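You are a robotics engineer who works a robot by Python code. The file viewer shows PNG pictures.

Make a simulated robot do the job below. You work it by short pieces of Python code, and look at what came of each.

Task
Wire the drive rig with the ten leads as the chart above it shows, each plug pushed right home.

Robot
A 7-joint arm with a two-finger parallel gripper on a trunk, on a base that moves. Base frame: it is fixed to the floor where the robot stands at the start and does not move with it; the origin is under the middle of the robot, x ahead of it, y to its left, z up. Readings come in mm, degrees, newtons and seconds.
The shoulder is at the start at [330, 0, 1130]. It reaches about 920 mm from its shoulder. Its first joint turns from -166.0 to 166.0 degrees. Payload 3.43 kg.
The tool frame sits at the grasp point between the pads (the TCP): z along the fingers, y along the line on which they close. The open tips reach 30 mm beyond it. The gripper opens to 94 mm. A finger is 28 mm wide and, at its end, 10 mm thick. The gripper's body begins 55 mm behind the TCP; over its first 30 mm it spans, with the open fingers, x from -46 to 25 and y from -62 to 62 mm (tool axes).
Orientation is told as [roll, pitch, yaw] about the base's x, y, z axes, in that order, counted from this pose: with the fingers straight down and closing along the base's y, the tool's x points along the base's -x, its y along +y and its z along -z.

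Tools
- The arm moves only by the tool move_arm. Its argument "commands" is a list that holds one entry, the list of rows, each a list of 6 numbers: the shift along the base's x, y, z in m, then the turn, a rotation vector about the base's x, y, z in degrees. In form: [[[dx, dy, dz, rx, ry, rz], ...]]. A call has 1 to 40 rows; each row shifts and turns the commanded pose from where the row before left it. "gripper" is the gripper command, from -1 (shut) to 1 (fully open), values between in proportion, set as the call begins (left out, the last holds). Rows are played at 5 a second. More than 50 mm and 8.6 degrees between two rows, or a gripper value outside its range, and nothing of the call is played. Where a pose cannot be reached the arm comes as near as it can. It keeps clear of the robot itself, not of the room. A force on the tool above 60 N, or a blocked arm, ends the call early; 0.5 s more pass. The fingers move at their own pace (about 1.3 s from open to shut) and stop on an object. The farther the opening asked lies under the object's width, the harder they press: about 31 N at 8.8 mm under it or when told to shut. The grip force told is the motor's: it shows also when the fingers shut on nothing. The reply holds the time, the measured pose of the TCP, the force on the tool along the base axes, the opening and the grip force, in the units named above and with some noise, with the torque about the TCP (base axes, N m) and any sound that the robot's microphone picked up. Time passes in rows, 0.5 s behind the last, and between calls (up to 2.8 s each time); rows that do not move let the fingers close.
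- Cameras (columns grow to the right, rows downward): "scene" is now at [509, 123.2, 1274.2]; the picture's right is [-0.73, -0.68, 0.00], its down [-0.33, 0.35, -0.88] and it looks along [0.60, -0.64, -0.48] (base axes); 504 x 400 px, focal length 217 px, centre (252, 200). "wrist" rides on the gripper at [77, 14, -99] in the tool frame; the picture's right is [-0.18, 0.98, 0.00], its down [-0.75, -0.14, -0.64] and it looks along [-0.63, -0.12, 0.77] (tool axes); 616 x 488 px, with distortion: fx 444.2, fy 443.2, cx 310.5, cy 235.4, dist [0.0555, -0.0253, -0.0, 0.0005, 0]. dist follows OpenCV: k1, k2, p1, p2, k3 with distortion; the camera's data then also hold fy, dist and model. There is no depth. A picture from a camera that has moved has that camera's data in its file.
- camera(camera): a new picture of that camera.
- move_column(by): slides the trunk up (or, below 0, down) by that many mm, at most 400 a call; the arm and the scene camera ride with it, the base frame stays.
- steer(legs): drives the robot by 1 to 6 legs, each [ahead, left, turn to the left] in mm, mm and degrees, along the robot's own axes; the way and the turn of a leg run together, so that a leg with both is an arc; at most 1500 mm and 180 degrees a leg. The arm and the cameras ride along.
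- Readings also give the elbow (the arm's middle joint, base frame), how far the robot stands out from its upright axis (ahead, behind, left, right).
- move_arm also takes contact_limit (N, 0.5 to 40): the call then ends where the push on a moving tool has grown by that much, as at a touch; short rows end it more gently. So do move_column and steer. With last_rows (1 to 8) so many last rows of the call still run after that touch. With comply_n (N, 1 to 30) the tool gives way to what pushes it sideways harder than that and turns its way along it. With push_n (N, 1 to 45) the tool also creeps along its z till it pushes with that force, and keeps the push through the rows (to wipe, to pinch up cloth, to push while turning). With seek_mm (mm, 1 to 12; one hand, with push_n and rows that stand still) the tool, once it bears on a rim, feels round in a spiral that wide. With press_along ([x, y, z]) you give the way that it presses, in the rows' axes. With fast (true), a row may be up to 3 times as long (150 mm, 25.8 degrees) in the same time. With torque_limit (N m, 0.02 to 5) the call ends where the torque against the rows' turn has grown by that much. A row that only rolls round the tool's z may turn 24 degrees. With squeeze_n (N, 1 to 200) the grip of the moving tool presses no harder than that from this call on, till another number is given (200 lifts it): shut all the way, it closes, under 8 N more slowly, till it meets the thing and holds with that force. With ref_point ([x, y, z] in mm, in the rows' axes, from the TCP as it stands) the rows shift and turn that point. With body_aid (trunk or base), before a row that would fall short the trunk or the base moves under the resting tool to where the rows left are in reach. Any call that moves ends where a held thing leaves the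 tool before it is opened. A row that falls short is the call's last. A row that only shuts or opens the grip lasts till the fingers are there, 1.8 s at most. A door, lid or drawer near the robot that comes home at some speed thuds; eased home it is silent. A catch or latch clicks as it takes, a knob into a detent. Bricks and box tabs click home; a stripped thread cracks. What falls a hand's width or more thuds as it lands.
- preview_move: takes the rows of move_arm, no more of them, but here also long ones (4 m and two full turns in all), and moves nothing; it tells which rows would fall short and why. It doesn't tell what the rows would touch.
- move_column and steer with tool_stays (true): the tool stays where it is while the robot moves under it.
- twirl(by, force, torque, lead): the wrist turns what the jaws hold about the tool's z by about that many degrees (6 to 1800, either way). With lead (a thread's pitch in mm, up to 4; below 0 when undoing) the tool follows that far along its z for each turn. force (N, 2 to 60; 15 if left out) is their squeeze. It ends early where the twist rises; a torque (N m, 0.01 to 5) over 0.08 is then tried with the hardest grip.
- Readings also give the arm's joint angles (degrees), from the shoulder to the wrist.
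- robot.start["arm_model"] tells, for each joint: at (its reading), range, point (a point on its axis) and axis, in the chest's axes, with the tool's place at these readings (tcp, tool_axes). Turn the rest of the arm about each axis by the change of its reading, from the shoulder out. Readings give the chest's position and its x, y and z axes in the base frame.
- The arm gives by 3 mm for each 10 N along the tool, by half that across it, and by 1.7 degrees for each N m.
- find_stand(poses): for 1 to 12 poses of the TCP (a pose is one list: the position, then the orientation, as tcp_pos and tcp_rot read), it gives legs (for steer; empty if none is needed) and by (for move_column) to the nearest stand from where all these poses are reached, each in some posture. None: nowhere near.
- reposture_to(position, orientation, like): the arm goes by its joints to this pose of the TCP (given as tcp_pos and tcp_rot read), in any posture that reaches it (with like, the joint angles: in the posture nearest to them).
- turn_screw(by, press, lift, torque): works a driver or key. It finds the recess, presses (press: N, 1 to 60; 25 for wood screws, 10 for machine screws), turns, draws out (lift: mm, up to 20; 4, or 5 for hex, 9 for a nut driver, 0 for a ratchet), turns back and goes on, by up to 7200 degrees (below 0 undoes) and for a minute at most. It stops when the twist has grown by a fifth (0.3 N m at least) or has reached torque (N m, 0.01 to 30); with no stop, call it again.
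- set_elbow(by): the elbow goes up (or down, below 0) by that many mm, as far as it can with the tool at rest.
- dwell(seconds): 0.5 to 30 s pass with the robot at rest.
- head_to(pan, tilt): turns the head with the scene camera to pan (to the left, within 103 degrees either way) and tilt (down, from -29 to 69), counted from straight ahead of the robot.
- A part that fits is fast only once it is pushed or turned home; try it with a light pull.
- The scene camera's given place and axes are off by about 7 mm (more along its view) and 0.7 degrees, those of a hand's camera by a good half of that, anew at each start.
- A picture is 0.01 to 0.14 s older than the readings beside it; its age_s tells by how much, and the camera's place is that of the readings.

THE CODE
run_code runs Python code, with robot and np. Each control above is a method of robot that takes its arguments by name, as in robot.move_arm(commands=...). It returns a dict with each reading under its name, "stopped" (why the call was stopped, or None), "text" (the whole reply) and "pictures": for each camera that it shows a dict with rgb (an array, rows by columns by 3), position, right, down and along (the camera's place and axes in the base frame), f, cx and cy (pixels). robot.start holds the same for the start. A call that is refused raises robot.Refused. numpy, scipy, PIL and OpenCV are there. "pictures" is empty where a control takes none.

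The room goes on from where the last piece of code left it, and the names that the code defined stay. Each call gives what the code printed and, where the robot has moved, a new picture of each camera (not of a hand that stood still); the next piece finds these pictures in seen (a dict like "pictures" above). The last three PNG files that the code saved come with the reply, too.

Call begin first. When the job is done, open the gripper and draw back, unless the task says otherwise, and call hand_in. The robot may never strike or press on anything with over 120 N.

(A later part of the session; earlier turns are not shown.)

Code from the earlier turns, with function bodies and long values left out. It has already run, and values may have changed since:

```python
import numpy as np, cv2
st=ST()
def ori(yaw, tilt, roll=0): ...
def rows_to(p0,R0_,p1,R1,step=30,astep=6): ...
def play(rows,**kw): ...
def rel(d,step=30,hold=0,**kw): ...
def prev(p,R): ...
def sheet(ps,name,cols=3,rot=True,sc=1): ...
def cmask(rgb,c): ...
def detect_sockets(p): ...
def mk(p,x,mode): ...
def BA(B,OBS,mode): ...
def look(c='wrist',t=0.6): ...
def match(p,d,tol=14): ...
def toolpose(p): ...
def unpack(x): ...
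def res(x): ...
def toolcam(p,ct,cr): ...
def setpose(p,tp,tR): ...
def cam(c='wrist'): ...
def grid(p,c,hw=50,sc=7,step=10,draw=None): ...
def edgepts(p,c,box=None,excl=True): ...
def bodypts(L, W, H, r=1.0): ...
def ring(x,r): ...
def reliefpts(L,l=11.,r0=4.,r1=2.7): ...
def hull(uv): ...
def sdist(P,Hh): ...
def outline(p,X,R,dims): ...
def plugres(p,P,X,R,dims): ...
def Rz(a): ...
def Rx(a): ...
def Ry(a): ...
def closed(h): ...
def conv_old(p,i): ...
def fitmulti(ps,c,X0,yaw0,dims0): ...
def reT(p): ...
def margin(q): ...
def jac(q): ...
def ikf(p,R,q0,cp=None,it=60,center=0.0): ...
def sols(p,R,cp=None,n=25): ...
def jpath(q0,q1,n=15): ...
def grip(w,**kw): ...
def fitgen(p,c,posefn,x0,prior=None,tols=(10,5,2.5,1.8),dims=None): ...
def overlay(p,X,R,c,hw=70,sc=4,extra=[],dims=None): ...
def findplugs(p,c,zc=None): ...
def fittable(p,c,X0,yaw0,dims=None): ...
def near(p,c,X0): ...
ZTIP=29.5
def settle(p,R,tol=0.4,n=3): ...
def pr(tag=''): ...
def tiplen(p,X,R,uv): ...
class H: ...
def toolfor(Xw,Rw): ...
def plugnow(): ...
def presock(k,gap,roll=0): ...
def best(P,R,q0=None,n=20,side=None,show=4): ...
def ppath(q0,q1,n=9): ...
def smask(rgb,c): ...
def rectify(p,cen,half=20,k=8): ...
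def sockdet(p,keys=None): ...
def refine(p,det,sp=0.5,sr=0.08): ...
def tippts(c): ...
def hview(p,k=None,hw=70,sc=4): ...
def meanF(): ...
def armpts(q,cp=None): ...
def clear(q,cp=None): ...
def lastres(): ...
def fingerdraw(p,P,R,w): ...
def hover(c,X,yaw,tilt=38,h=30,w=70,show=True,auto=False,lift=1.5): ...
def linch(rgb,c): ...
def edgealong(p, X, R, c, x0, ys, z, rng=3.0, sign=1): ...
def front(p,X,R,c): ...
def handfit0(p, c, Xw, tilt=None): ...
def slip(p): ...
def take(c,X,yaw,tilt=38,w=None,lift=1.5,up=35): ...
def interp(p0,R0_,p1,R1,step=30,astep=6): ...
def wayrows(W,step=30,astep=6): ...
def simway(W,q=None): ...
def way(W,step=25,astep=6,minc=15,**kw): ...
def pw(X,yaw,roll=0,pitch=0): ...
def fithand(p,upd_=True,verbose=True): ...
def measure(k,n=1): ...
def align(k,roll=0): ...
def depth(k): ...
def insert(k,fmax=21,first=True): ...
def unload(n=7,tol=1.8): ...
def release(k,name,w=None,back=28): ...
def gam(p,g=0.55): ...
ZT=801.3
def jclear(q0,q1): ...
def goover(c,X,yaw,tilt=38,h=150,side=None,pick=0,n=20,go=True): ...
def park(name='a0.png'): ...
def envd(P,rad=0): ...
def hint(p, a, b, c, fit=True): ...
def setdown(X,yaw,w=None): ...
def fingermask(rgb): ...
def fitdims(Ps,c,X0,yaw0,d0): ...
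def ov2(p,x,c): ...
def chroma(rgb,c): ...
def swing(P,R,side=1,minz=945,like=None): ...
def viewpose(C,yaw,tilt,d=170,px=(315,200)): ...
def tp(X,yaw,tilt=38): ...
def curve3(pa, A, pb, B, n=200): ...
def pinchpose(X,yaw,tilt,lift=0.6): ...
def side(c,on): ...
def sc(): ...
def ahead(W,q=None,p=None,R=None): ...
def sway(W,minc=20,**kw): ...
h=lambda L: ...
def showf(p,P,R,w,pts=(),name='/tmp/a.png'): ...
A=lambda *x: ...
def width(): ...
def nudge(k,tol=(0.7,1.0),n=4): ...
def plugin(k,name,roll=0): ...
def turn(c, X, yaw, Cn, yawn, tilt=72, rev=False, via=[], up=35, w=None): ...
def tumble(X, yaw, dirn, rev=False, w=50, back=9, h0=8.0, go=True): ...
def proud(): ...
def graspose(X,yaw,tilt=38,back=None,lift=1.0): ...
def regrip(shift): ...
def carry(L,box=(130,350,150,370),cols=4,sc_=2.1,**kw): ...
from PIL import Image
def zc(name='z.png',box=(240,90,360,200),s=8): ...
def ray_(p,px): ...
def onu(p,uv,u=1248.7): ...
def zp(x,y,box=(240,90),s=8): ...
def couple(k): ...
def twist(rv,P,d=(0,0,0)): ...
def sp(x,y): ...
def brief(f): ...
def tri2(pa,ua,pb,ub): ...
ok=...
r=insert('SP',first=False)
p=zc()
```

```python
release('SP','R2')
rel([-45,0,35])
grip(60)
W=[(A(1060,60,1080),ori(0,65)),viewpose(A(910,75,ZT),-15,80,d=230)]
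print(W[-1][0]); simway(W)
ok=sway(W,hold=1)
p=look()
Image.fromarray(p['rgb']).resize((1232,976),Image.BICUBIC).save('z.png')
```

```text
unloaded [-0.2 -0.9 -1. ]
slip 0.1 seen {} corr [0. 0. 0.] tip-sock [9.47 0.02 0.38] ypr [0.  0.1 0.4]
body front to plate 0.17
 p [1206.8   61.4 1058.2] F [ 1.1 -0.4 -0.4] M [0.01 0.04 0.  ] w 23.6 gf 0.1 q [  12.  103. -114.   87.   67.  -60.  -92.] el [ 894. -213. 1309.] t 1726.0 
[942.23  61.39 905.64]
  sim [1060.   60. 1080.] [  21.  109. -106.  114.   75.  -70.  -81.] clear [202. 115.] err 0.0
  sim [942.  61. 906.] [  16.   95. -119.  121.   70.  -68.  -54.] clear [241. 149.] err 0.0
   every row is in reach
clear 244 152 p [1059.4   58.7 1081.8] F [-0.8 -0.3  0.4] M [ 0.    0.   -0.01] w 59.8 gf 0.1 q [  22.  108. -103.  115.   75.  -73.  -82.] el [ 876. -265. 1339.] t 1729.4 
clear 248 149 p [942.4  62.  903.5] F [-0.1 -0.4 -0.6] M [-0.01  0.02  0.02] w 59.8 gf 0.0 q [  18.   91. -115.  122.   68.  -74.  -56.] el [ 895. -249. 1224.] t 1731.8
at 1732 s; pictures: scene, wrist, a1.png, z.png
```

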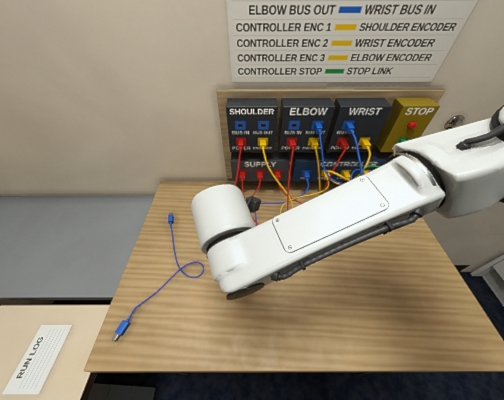

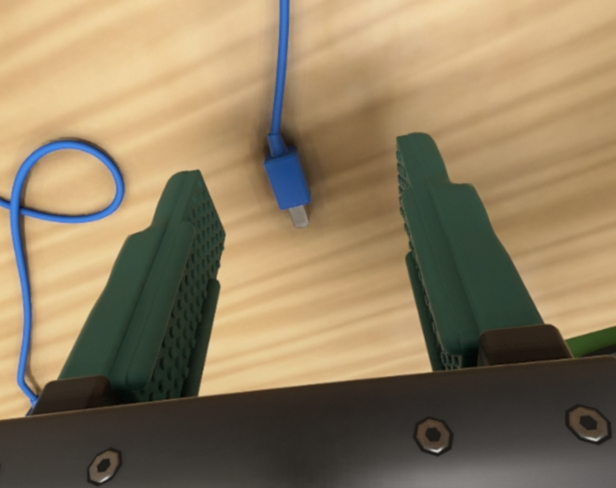

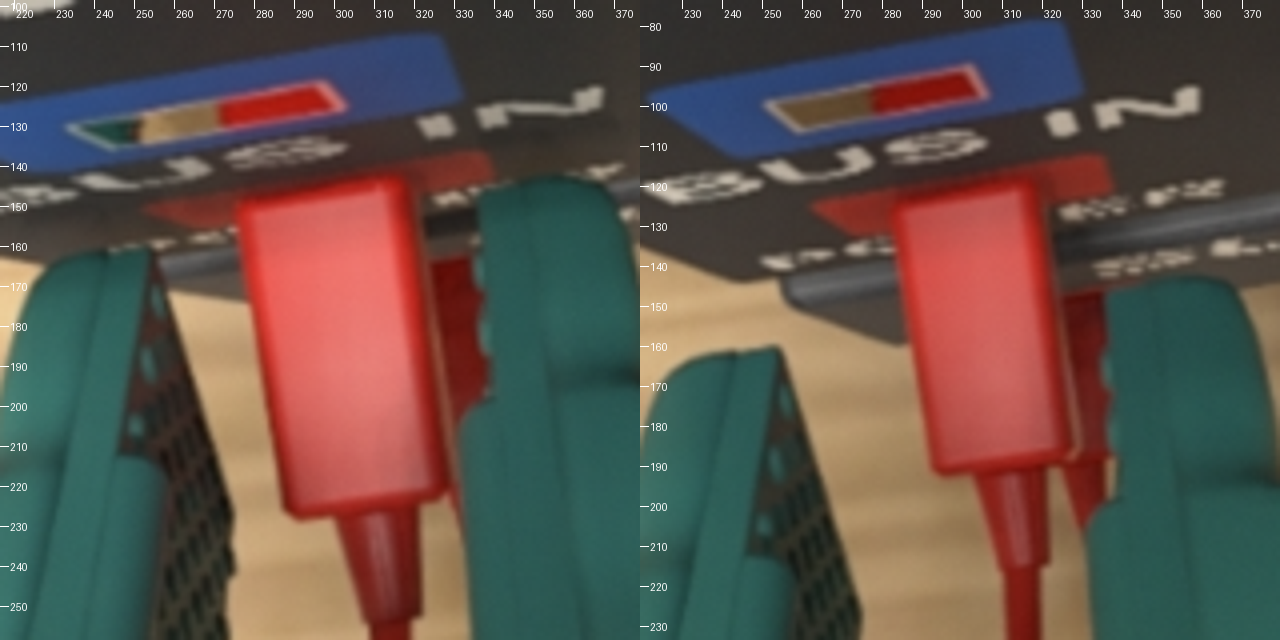

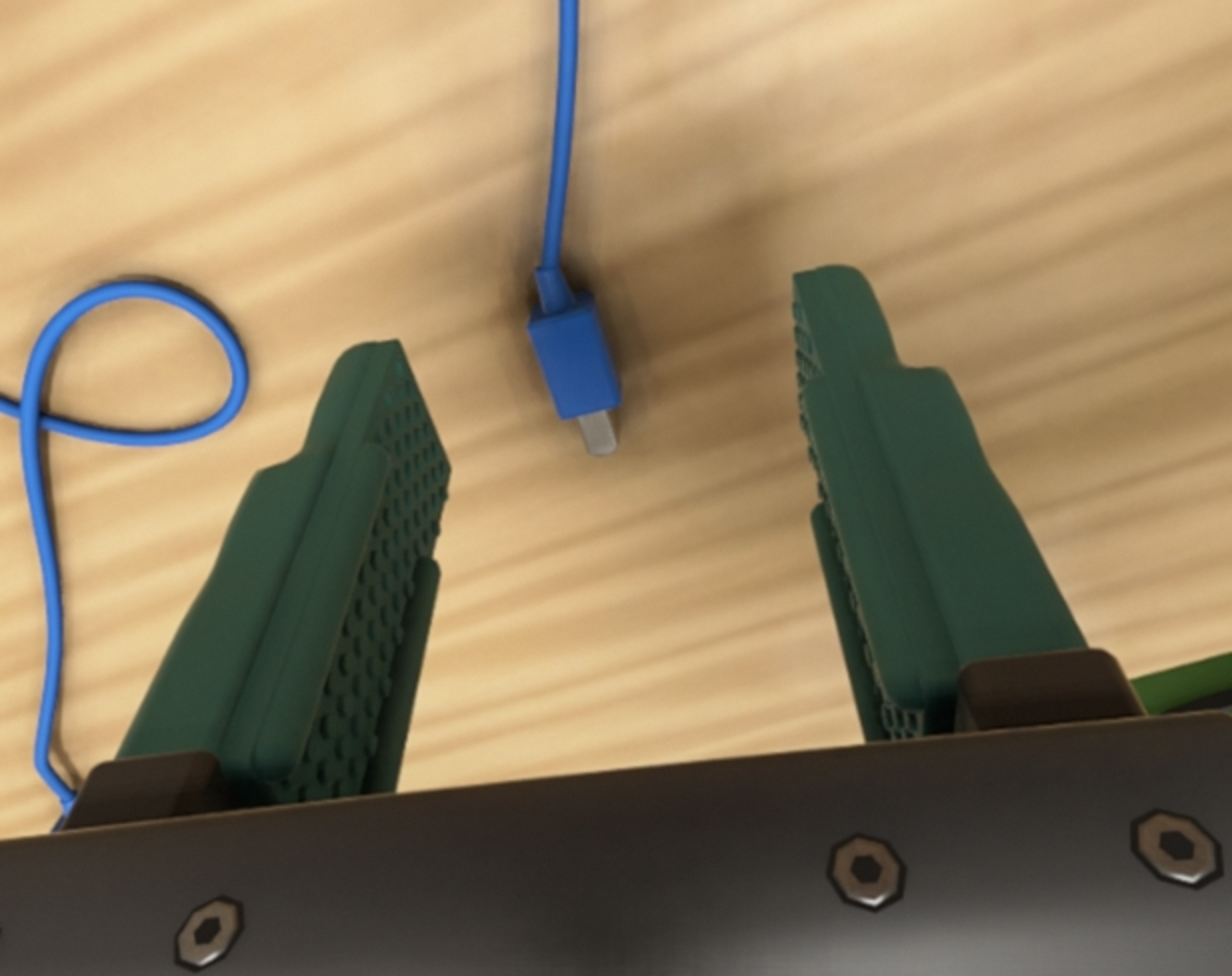

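```python
side('b',False)
r=hint(p,(280,153),(295,200),'b'); Xb,yb=r[0],r[1]
p3=tumble(Xb,yb,+1,rev=True,back=11)
pr()
```

```text
hint [919.3  81.6 808. ] 170.1 24.6
fit [917.8  82.6 808. ] 170.6 0.97 213
clear 238 168 p [925.9  63.  915.2] F [ 0.3 -0.1 -0.3] M [ 0.06  0.01 -0.01] w 49.6 gf 0.0 q [  20.   92. -111.  121.   81.  -71.  -68.] el [ 893. -261. 1232.] t 1733.3 
clear 228 121 p [923.9  72.3 867.2] F [ 0.  -0.6 -0.4] M [ 0.02 -0.02  0.  ] w 49.6 gf 0.0 q [  18.   87. -115.  117.   75.  -70.  -67.] el [ 896. -247. 1196.] t 1734.1 
fit [917.3  82.5 808. ] 171.2 0.92 239
 p [925.6  45.7 874.4] F [ 0.6 -1.1 -0.3] M [-0.01  0.02  0.02] w 49.6 gf 0.1 q [  22.   88. -116.  120.   75.  -69.  -69.] el [ 887. -272. 1206.] t 1743.3
at 1743 s; pictures: scene, wrist, a.png
```

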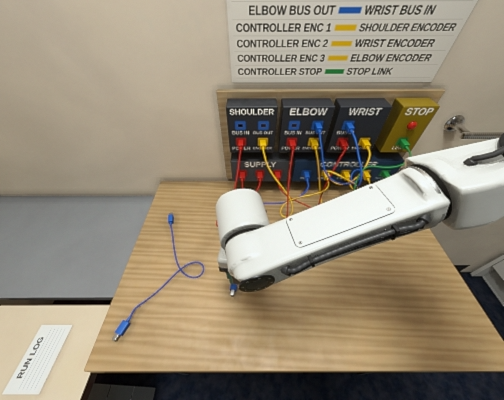

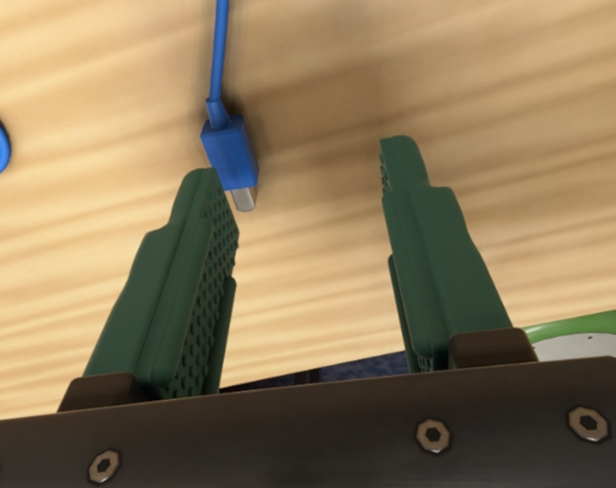

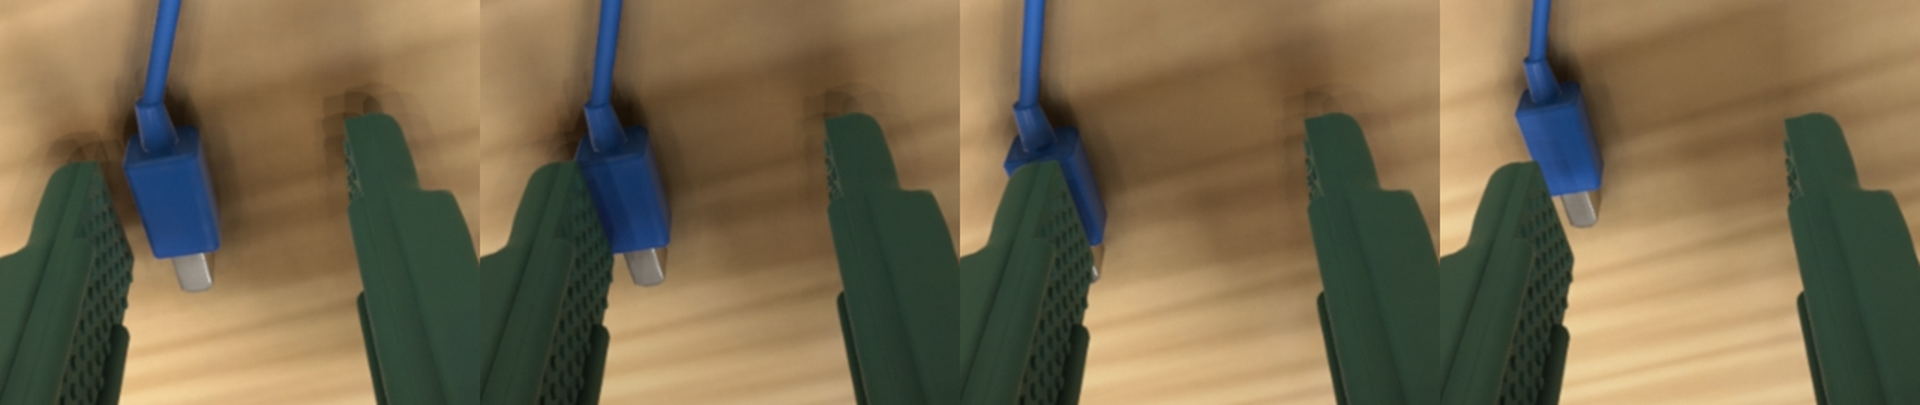

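```python
p=look()
r=hint(p,(222,125),(240,183),'b'); Xb,yb=r[0],r[1]
p3=tumble(Xb,yb,-1,rev=True,back=11,h0=7.0)
pr()
```

```text
hint [916.4  76.9 808. ] 169.6 25.8
fit [915.4  77.3 808. ] 171.9 0.63 172
clear 236 168 p [927.4  93.8 914.5] F [-0.4  0.3 -1.1] M [-0.05 -0.04 -0.02] w 49.6 gf 0.0 q [  16.   92. -109.  117.   83.  -72.  -69.] el [ 899. -232. 1226.] t 1744.9 
clear 224 121 p [930.4  83.5 867.8] F [ 0.4 -0.4 -0.2] M [0.03 0.01 0.03] w 49.6 gf 0.1 q [  16.   87. -115.  115.   76.  -69.  -70.] el [ 898. -233. 1200.] t 1745.7 
fit [915.4  77.9 808. ] 171.4 0.41 275
 p [931.6 110.3 870.3] F [0.2 0.3 0.5] M [-0.05 -0.02  0.  ] w 49.6 gf 0.1 q [  13.   86. -113.  111.   77.  -70.  -68.] el [ 900. -213. 1196.] t 1754.8
at 1755 s; pictures: scene, wrist, a.png
```

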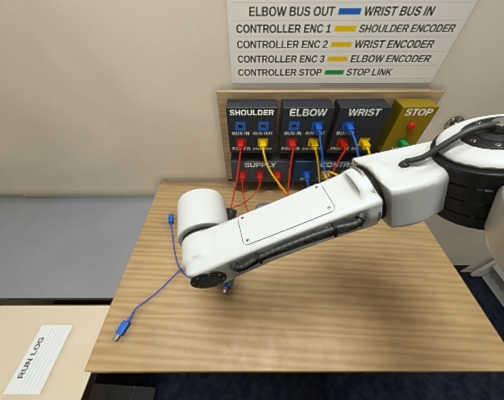

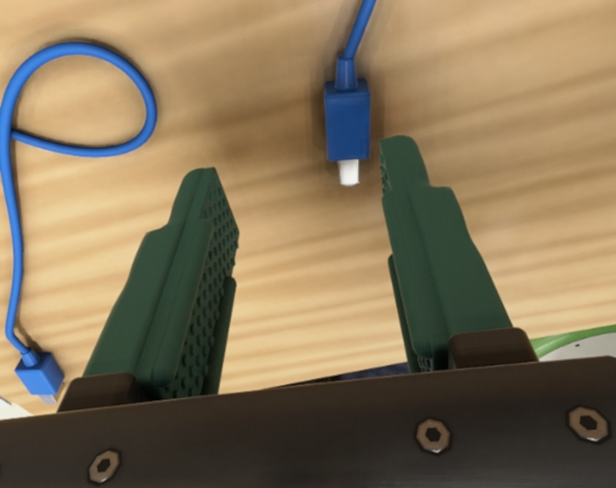

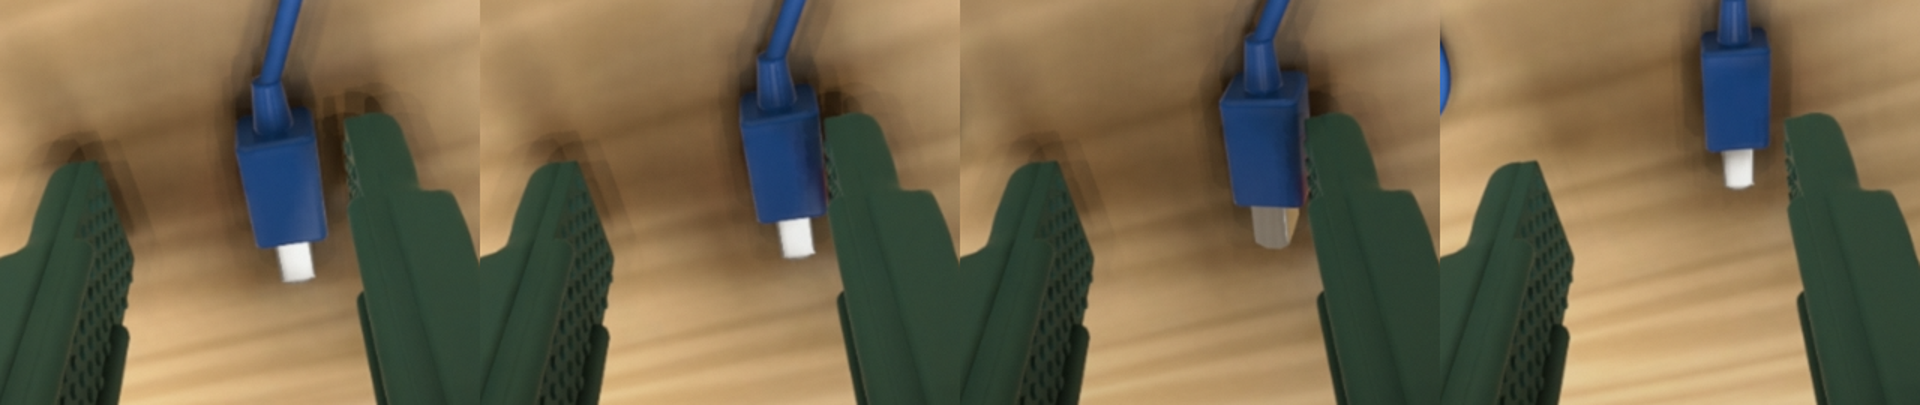

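```python
def rollover(X,yaw,dirn,rev=False,w=50,d=2.6,back=12):
    Wd,Hd=15.3,13.4
    def geom(X,yaw):
        ex=Rz(yaw)@A(1,0,0); ey=dirn*(Rz(yaw)@A(0,1,0))
        P=A(X[0],X[1],ZT+Hd+ZTIP)-ex*back+ey*(Wd/2-d-w/2)
        return P,ori(yaw+(180 if rev else 0),90),ey
    P,R,ey=geom(X,yaw)
    if not sway([(P+[0,0,30],R),(P+[0,0,8],R)],gripper=w/47-1,hold=2): return
    for i in range(2):
        p=look()
        X2,y2,e,n=fittable(p,'b',X,yaw); print('fit',X2.round(1),round(y2,1),round(e,2),n)
        if e<1.2 and np.linalg.norm(X2-X)<5: X,yaw=X2,y2
        P,R,ey=geom(X,yaw)
        dd=P+[0,0,5]-p['tp']; print('corr',dd.round(1))
        play(rows_to(np.zeros(3),p['tR'],dd,R)+[[0]*6]*2)
    L=[look()]
    z0=st.p[2]
    rel([0,0,-7.5],0.8,contact_limit=2.0); pr('touch')
    if not st.r['stopped']:
        print('no touch'); rel([0,0,20],8); return look()
    rel([0,0,0],hold=2); F=meanF(); print('F',F.round(1))
    if F[2]<2.5: rel([0,0,-(3.5-F[2])*0.3],hold=2); print('F',meanF().round(1))
    L.append(look())
    r=np.hypot(d,Hd); a0=-np.degrees(np.arctan2(d,Hd)); pts=[(r*np.sin(np.radians(a)),r*np.cos(np.radians(a))) for a in np.linspace(a0,46,11)]
    pts=[(x,min(z,Hd+0.1)) for x,z in pts]
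    def seg(pp):
        rows=[]
        for a,b in zip(pp[:-1],pp[1:]):
            rows+=rows_to(np.zeros(3),np.eye(3),ey*(b[0]-a[0])+A(0,0,b[1]-a[1]),np.eye(3),3)
        play(rows); pr()
    seg(pts); L.append(look())
    seg([pts[-1],(pts[-1][0]+9,pts[-1][1])]); L.append(look())
    rel(A(0,0,28),8); L.append(look())
    sheet([l['rgb'][40:310,150:470] for l in L],'/tmp/a.png',cols=3,rot=False,sc=1.7)
    return L[-1]
p=look()
r=hint(p,(346,88),(348,155),'b'); Xb,yb=r[0],r[1]
p3=rollover(Xb,yb,+1,rev=True)
```

```text
hint [923.   96.3 808. ] 165.6 25.8
fit [922.5  96.5 808. ] 165.1 0.49 270
clear 215 128 p [938.6 111.1 874.9] F [1.2 0.6 0. ] M [ 0.01  0.03 -0.02] w 49.6 gf 0.2 q [  12.   86. -112.  110.   78.  -71.  -64.] el [ 899. -210. 1197.] t 1756.3 
clear 212 106 p [938.3 112.4 852.5] F [1.  1.1 1. ] M [-0.01 -0.03 -0.02] w 49.6 gf 0.0 q [  11.   85. -114.  108.   76.  -69.  -64.] el [ 897. -205. 1184.] t 1757.2 
fit [921.5  95.1 808. ] 165.5 0.57 228
corr [-0.7 -0.6 -2.9]
fit [923.1  95.6 808. ] 165.7 0.68 219
corr [ 0.3 -0.7  0.9]
touch p [939.  112.1 843.5] F [-0.5 -0.1  1.3] M [-0.01  0.03 -0.02] w 49.7 gf 0.1 q [  11.   84. -115.  108.   76.  -68.  -64.] el [ 899. -202. 1179.] t 1763.2 STOP:stopped in row 10: the force on the tool changed by as much as was asked; the commanded po
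F [-0.2 -0.2  1.2]
F [-0.5  0.2  1.5]
 p [935.8  99.7 838.6] F [ 0.1 -0.1  0. ] M [-0.02 -0.01  0.03] w 49.6 gf 0.5 q [  13.   84. -116.  109.   74.  -68.  -64.] el [ 901. -215. 1174.] t 1767.4 
 p [934.1  90.9 837.5] F [ 0.1 -0.7 -0.3] M [0.02 0.02 0.01] w 49.6 gf 0.1 q [  14.   84. -116.  111.   74.  -68.  -64.] el [ 897. -221. 1180.] t 1768.9
at 1771 s; pictures: scene, wrist, a.png
```

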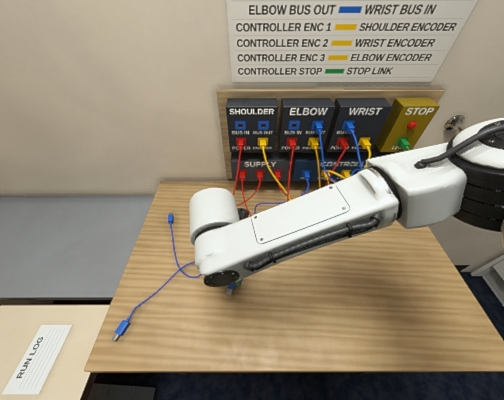

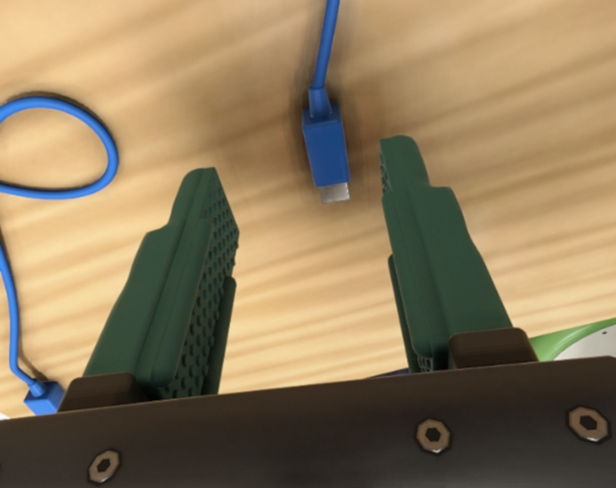

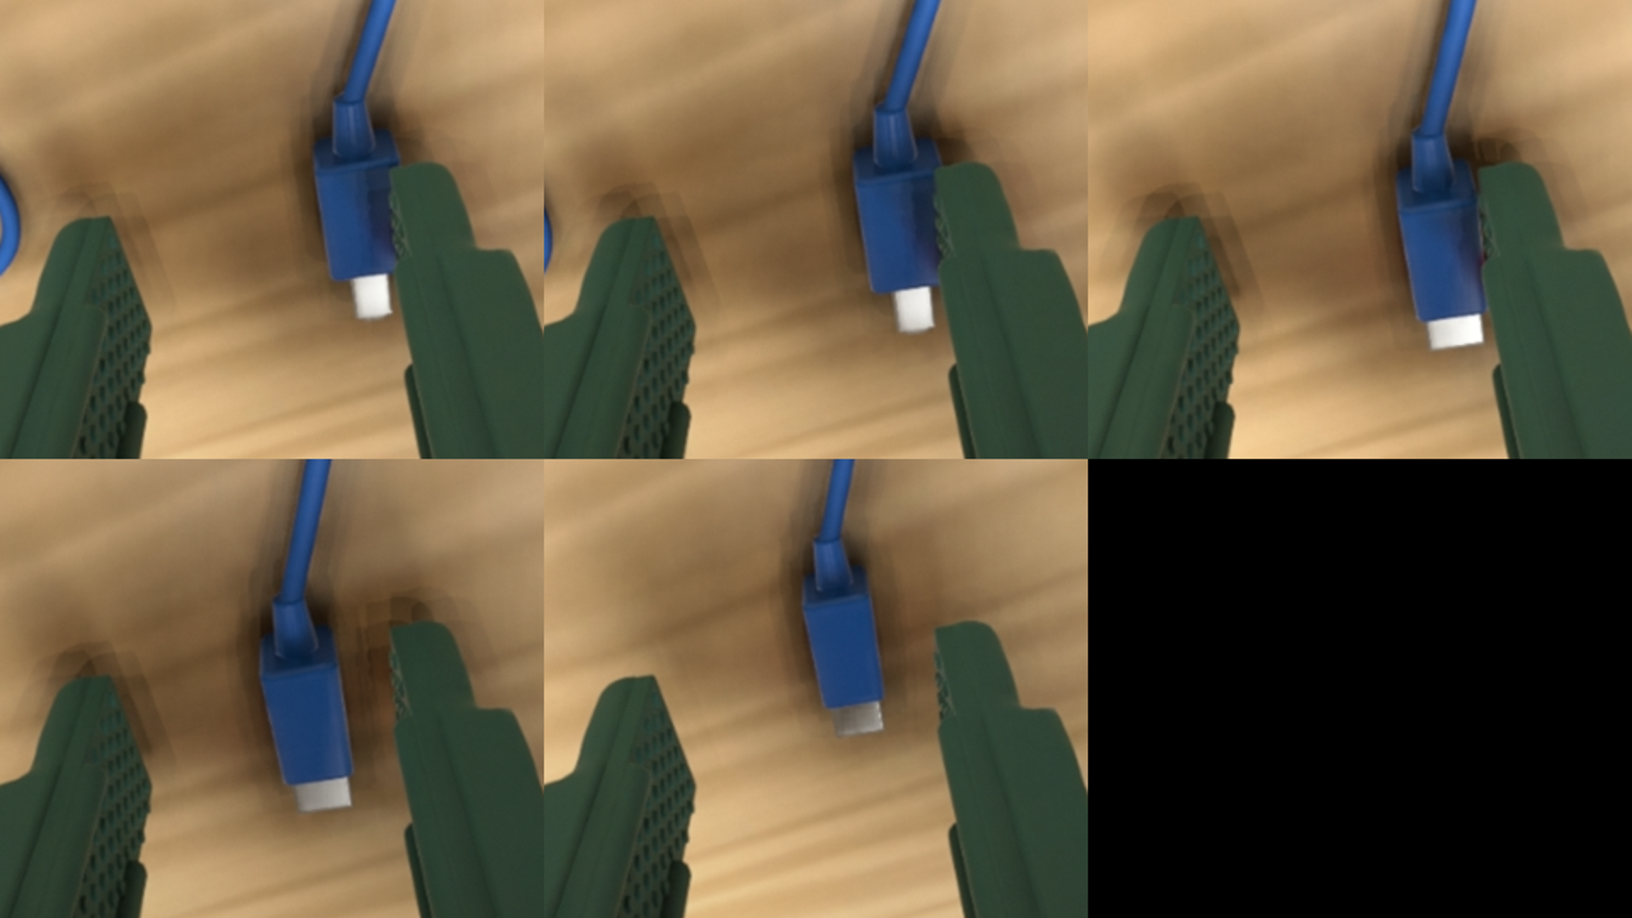

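```python
side('b',True)
r=hint(p3,(322,115),(332,183),'b'); Xb,yb=r[0],r[1]
P,R=graspose(Xb,yb,58)
W=[(A(930,80,930),ori(-15,90)),(A(925,80,930),ori(-80,88)),(A(925,80,925),ori(-140,80)),(A(930,80,905),ori(yb,66)),(P+[-8,2,45],R)]
simway(W+[(P,R)])
```

```text
hint [917.1  85.6 808.9] 164.1 28.2
fit [917.1  85.5 808.9] 165.5 0.55 270
  sim [930.  80. 930.] [  18.   92. -108.  119.   83.  -73.  -63.] clear [226. 142.] err 0.0
  sim [925.  80. 930.] [  18.   89. -106.  119.   81.  -78.    3.] clear [240. 177.] err 0.0
  sim [925.  80. 925.] [  15.   87. -103.  112.   91.  -84.   57.] clear [221. 170.] err 0.0
  sim [930.  80. 905.] [  19.   81. -100.  102.  103.  -79.   96.] clear [158. 136.] err 0.0
  sim [938.  80. 879.] [ 17.  77. -99.  92. 109. -82.  87.] clear [105. 101.] err 0.0
  sim [946.  78. 834.] [  16.   73. -101.   86.  106.  -80.   83.] clear [90. 56.] err 0.0
   every row is in reach
at 1771 s; pictures: scene, wrist
```

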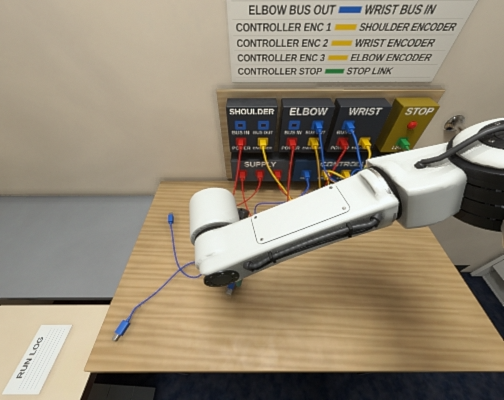

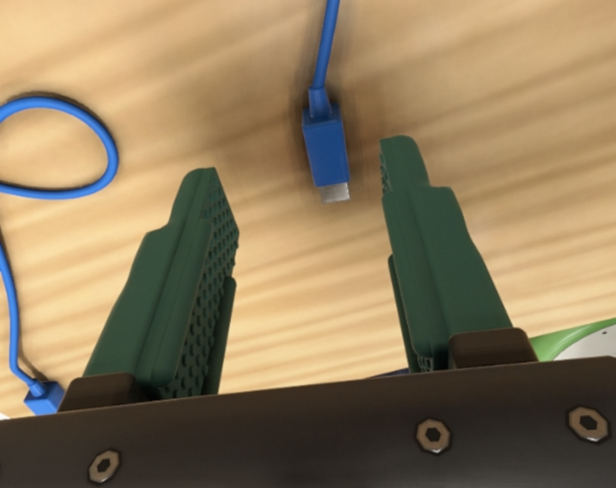

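```python
P,R=graspose(Xb,yb,55)
W[-1]=(P+[-8,2,45],R)
ok=sway(W)
if ok:
    Xb,yb=hover('b',Xb,yb,55,h=30,w=40,show=False)
    take('b',Xb,yb,55,w=22,up=25)
    print(proud(), width()); pr()
```

```text
clear 238 173 p [931.6  81.2 929.2] F [ 0.7  0.5 -0.3] M [-0.04  0.02  0.  ] w 49.6 gf 0.1 q [  18.   93. -108.  119.   83.  -73.  -63.] el [ 894. -248. 1233.] t 1772.4 
clear 247 184 p [924.3  79.3 930.7] F [ 0.4 -0.4  0.9] M [-0.02 -0.04  0.01] w 49.6 gf 0.0 q [  18.   89. -106.  119.   81.  -78.    3.] el [ 898. -246. 1219.] t 1774.9 
clear 220 171 p [924.8  80.  926.5] F [ 0.2  0.7 -0.3] M [0.01 0.01 0.  ] w 49.6 gf 0.0 q [  15.   87. -103.  112.   91.  -84.   57.] el [ 900. -225. 1204.] t 1777.4 
clear 157 136 p [931.4  79.4 904.6] F [-0.4 -0.1  0.8] M [0.   0.   0.02] w 49.6 gf 0.1 q [  20.   81. -100.  102.  103.  -79.   96.] el [ 889. -254. 1170.] t 1779.8 
clear 94 99 p [939.2  80.7 880.5] F [ 0.9 -0.   0.2] M [ 0.01 -0.01  0.01] w 49.6 gf 0.1 q [ 17.  76. -98.  90. 111. -83.  85.] el [ 885. -236. 1141.] t 1780.7 
plug [918.   86.3 808.9] 165.9 0.7 257
plug [918.   85.8 808.9] 166.3 0.85 219
down p [947.5  78.  834. ] F [-0.1 -0.9  1. ] M [-0.02 -0.03 -0.01] w 21.6 gf 0.1 q [  15.   72. -100.   83.  108.  -83.   80.] el [ 880. -216. 1116.] t 1786.3 
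shut p [947.7  78.1 833.6] F [-0.3 -0.6 -0.4] M [0.02 0.04 0.02] w 12.4 gf 31.2 q [  15.   72. -100.   83.  108.  -83.   80.] el [ 880. -221. 1115.] t 1788.2 
in hand [11.75 -0.35 38.44] edge 73
slip 0.0 3.6780818442755168 12.4
 p [947.5  76.6 857.9] F [-1.  -0.6 -0.2] M [ 0.01 -0.01 -0.02] w 12.4 gf 31.3 q [ 16.  74. -99.  86. 110. -83.  82.] el [ 886. -228. 1131.] t 1789.9
at 1790 s; pictures: scene, wrist, a0.png
```

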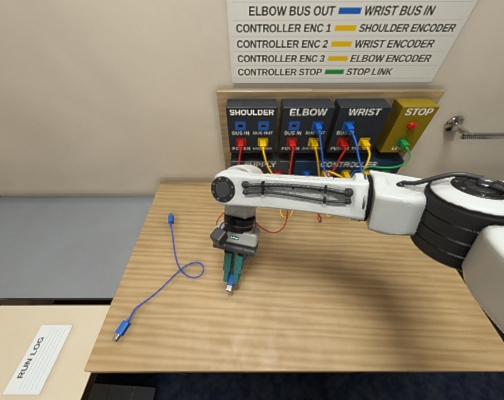

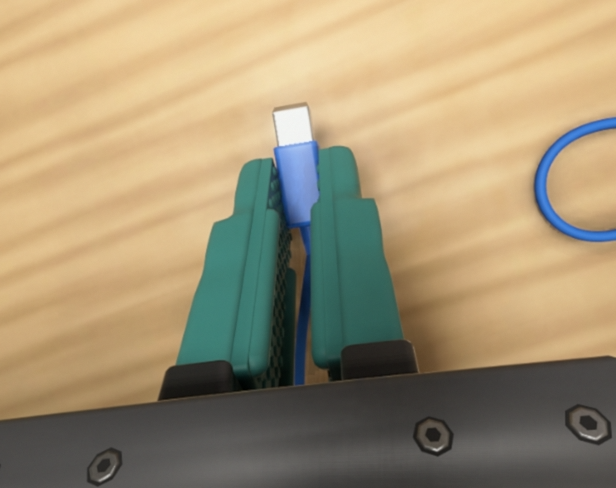

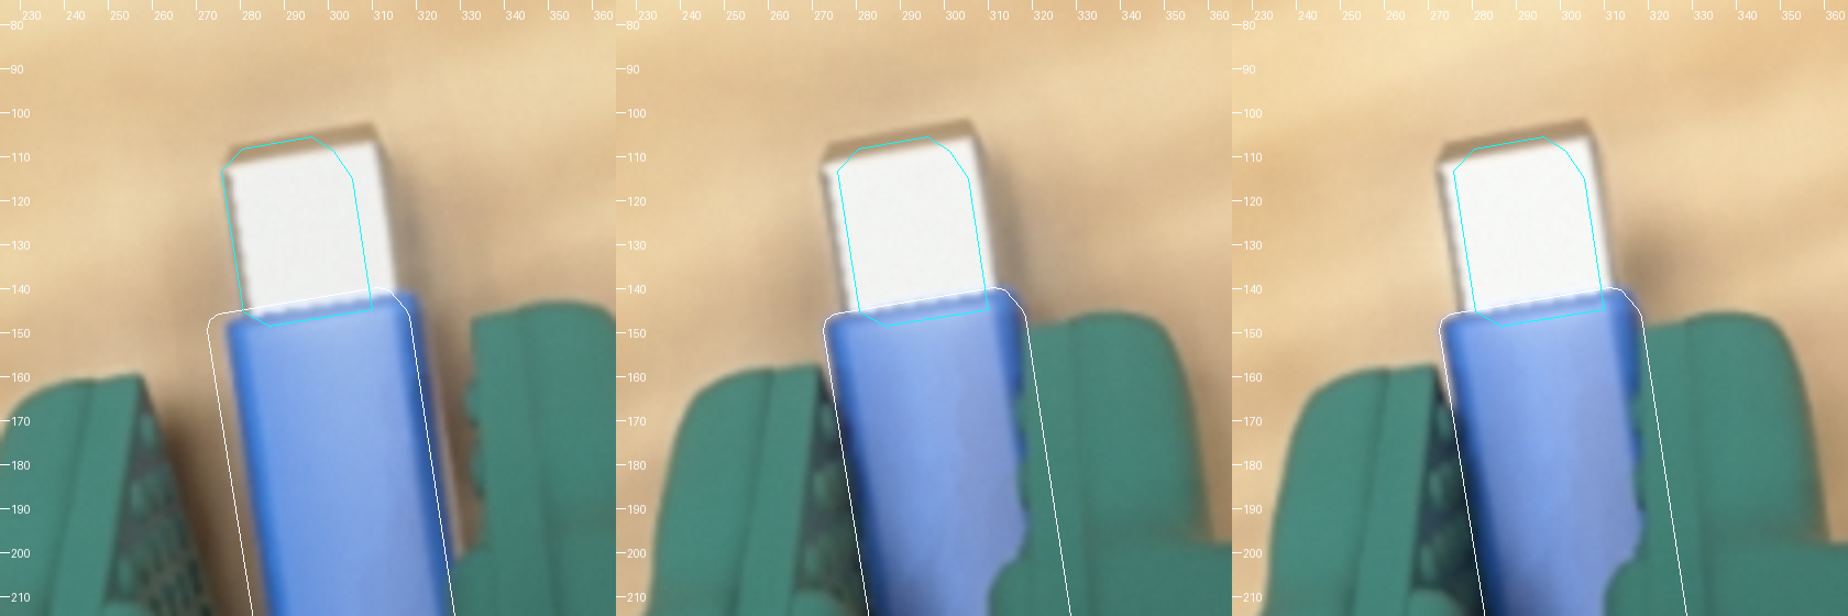

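```python
L=[(A(930,85,880),168),(A(960,75,950),200),(A(1005,60,1005),250),(A(1070,55,1045),305),(A(1130,60,1060),345),(A(1175,62,1058),360)]
simway([pw(*a) for a in L]+[presock('SI',13),presock('SI',-11.3)])
ok=carry(L,box=(60,310,150,400),cols=3,sc_=2.4,contact_limit=4)
print(ok); p=look(); print(fithand(p), width())
```

```text
sim [961.  79. 905.] [ 15.  78. -96.  85. 113. -88.  81.] clear [78. 99.] err 0.0
  sim [990.  86. 975.] [   3.   87.  -97.   72.  117. -105.   52.] clear [83. 98.] err 0.0
  sim [1015.   90. 1030.] [  -6.   99. -108.   75.  109. -109.    9.] clear [ 94. 109.] err 0.0
  sim [1052.   81. 1070.] [   4.   99. -102.   98.   79. -107.  -33.] clear [166. 138.] err 0.0
  sim [1099.   68. 1085.] [ 16.  92. -95. 106.  57. -95. -74.] clear [226. 141.] err 0.0
  sim [1143.   62. 1083.] [ 20.  91. -95. 102.  55. -82. -93.] clear [195. 110.] err 0.0
  sim [1193.   61. 1077.] [  16.   91.  -95.   90.   56.  -77. -100.] clear [155.  67.] err 0.0
  sim [1217.   61. 1077.] [  14.   91.  -95.   83.   57.  -75. -104.] clear [140.  43.] err 0.0
   every row is in reach
clear 85 106 p [960.5  80.4 905.5] F [ 0.2  0.1 -0.4] M [-0.04  0.01 -0.01] w 12.4 gf 31.0 q [ 15.  78. -96.  85. 113. -88.  82.] el [ 888. -222. 1154.] t 1792.3 
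clear 85 105 p [990.8  85.5 975. ] F [-0.2 -0.8  0. ] M [ 0.   -0.03 -0.03] w 12.4 gf 31.1 q [   3.   88.  -97.   73.  118. -105.   52.] el [ 903. -151. 1214.] t 1795.8 
clear 163 133 p [1015.2   91.5 1031.1] F [-0.5  0.  -1.7] M [ 0.02 -0.02  0.02] w 12.4 gf 31.2 q [  -8.  104. -115.   74.  115. -105.    6.] el [ 887.  -79. 1301.] t 1798.6 
clear 217 152 p [1051.2   80.2 1067.7] F [ 0.4 -0.5 -0.2] M [ 0.02 -0.    0.  ] w 12.4 gf 30.9 q [  -0.  112. -115.   98.   91.  -93.  -32.] el [ 881. -134. 1350.] t 1801.3 
clear 227 140 p [1099.9   67.5 1085. ] F [ 0.2  0.2 -0.1] M [-0.02 -0.02  0.01] w 13.0 gf 31.1 q [  14.  109. -109.  107.   69.  -78.  -66.] el [ 884. -218. 1338.] t 1803.8 
clear 197 111 p [1144.3   62.3 1083.1] F [ 0.2  0.5 -0.7] M [0.03 0.   0.  ] w 12.4 gf 30.3 q [  18.  107. -109.  103.   65.  -67.  -85.] el [ 882. -242. 1326.] t 1806.1 
True
slip -0.05 -0.05 12.4
at 1807 s; pictures: scene, wrist, a.png
```

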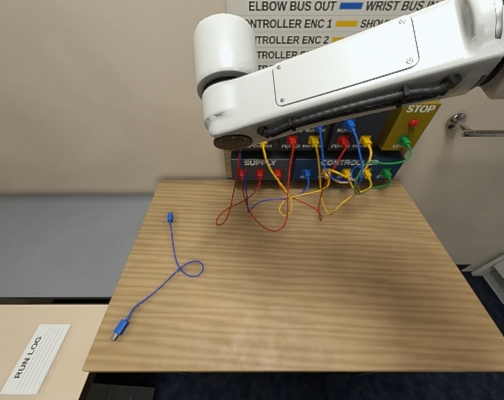

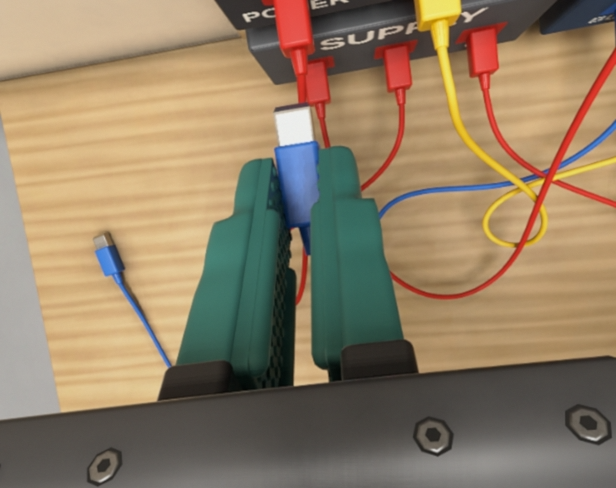

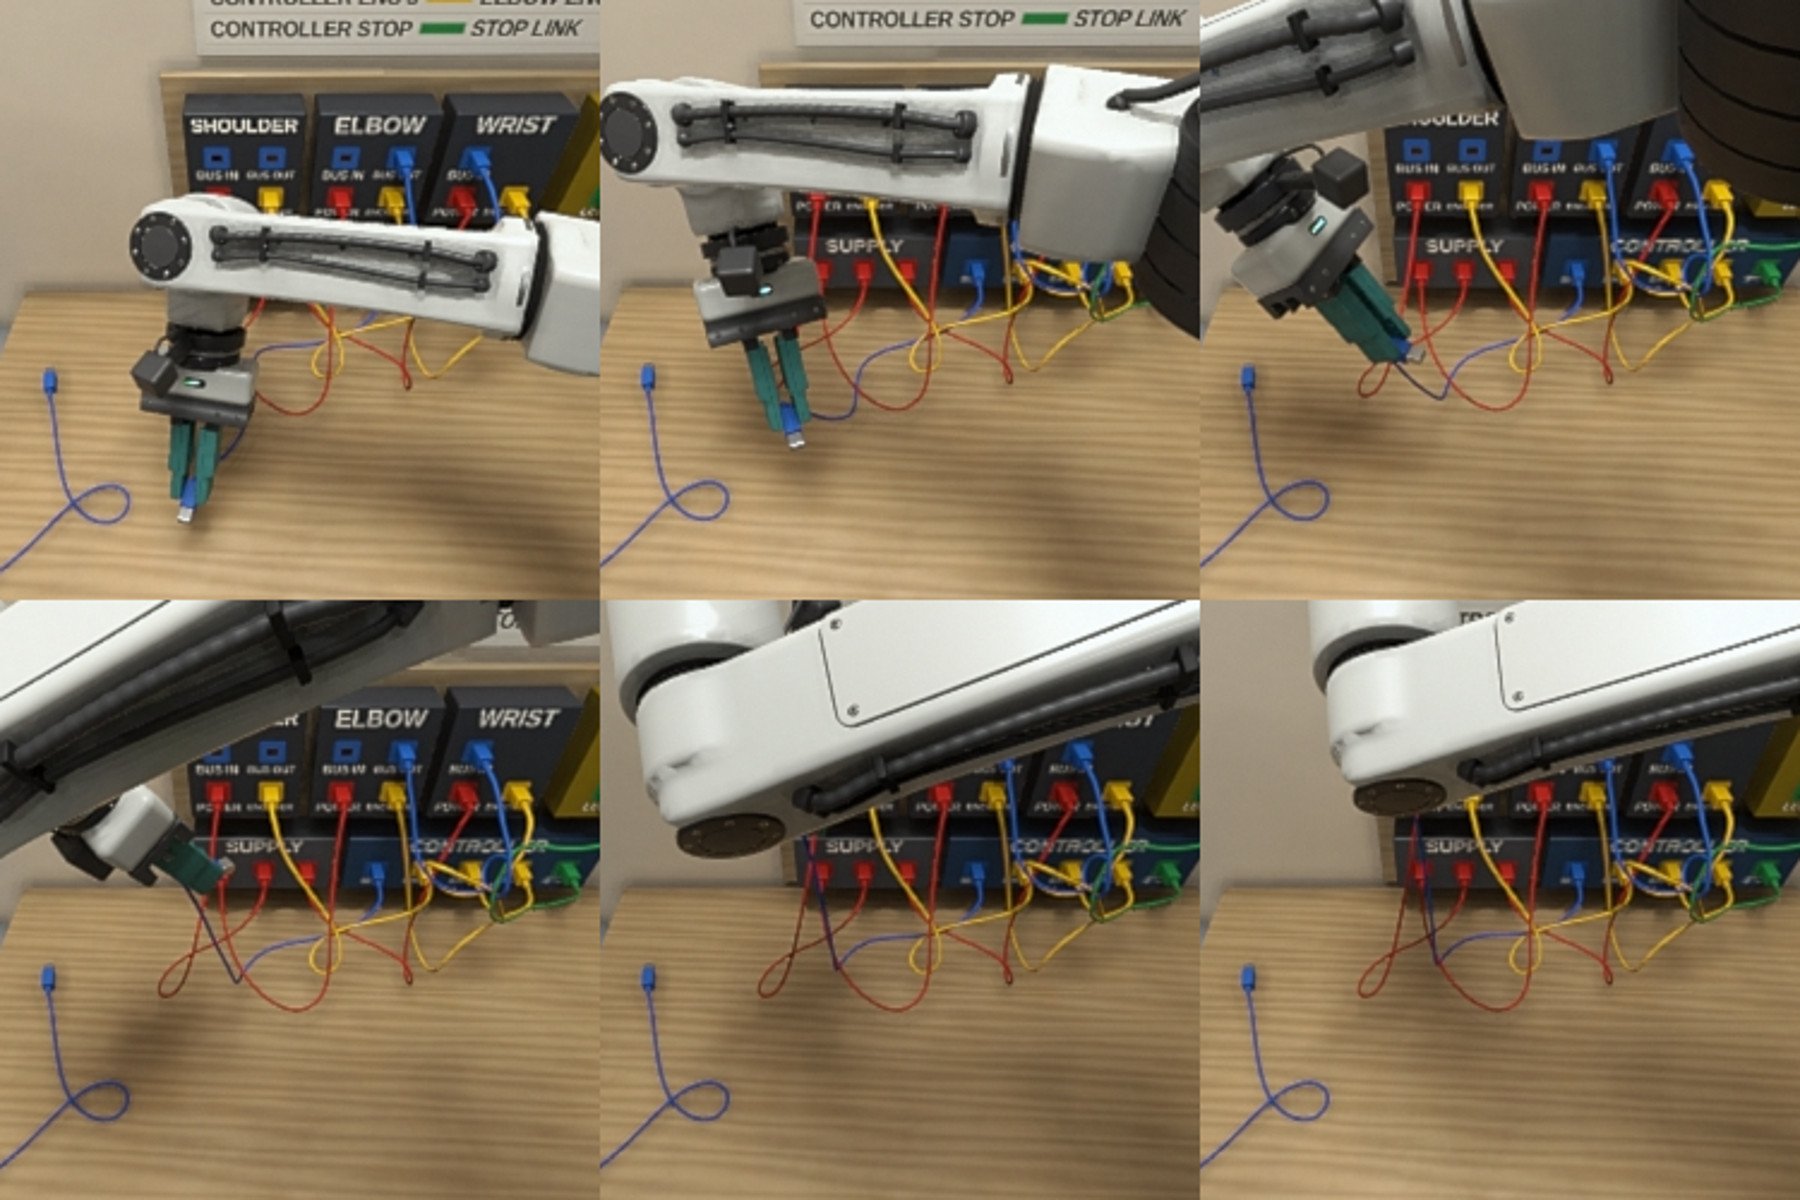

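```python
sway([presock('SI',28)],step=10,contact_limit=4)
ok=align('SI',0); print(ok)
if not ok: ok=nudge('SI'); q_,d_,Rw=measure('SI'); H.d=d_
if ok:
    rel([0,0,0.6])
    r=insert('SI'); print(r)
pr(); p=zc()
```

```text
clear 168 83 p [1176.9   61.7 1078. ] F [ 0.3 -0.5 -0.8] M [-0.02  0.    0.01] w 12.4 gf 31.5 q [  16.  106. -110.   95.   67.  -65.  -91.] el [ 890. -232. 1316.] t 1808.5 
clear 157 68 p [1192.7   60.1 1077.7] F [-0.1 -0.5 -1. ] M [-0.    0.06  0.01] w 12.4 gf 31.0 q [  15.  105. -110.   91.   68.  -64.  -93.] el [ 888. -223. 1312.] t 1809.2 
slip -0.1 seen {'SI': [0.7, 1.9], 'SO': [1.6, 1.8]} corr [-0.61 -0.99  0.23] tip-sock [-14.04  -1.94   0.38] ypr [ 0.2  0.1 -0.1]
slip -0.1 seen {'SI': [0.6, -2.4], 'SO': [-0.2, -2.5]} corr [ 0.51 -0.36  0.43] tip-sock [-9.46  0.18 -0.18] ypr [-0.2  0.1  0.4]
slip -0.1 seen {'SI': [0.4, 1.2], 'SO': [0.9, 1.0]} corr [-0.28 -0.54  0.05] tip-sock [-7.99 -0.11 -0.13] ypr [-0.2  0.1 -0.1]
clear [153.  63.] [-0.07 -0.14 -0.33]
True
   [-1.9 -0.6 -0.4] [-0.1 -0.3 -0.2]  
   [-0.4  0.3  0.5] [-0.   0.  -0.3]  
   [0.4 0.8 1.9] [-1.7 -0.6  1.6]  
   [ 2.4 -0.8  1.2] [-3.3 -1.3  1.5]  
   [3.4 0.1 1.1] [-3.8 -1.1  1.4]  
   [ 4.2 -0.8  1.7] [-4.2 -1.3  1.6]  
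   [5.  0.4 1.5] [-6.6 -0.2  1.4]  
   [5.5 0.6 1.5] [-8.2 -0.4  1.9]  
   [7.6 0.  2.1] [-10.5  -0.9   0. ]  
   [ 8.5 -1.5  1.5] [-9.8 -1.3  1.1]  
   [10.2 -0.7  0.7] [-9.  -0.8  0.4] snap 
   [11.2 -0.   2.2] [-10.8  -1.1   0.2]  
   [11.3 -0.1  2.3] [-13.7  -1.8   0.9]  
   [11.4 -0.1  2.2] [-19.1  -3.2   1. ]  
home
 p [1218.2   62.8 1080.4] F [-20.1  -3.3   0.8] M [-0.11  0.44 -0.06] w 12.4 gf 30.8 q [  12.  103. -109.   83.   71.  -64. -100.] el [ 895. -205. 1302.] t 1826.9
at 1828 s; pictures: scene, wrist, a0.png, z.png
```

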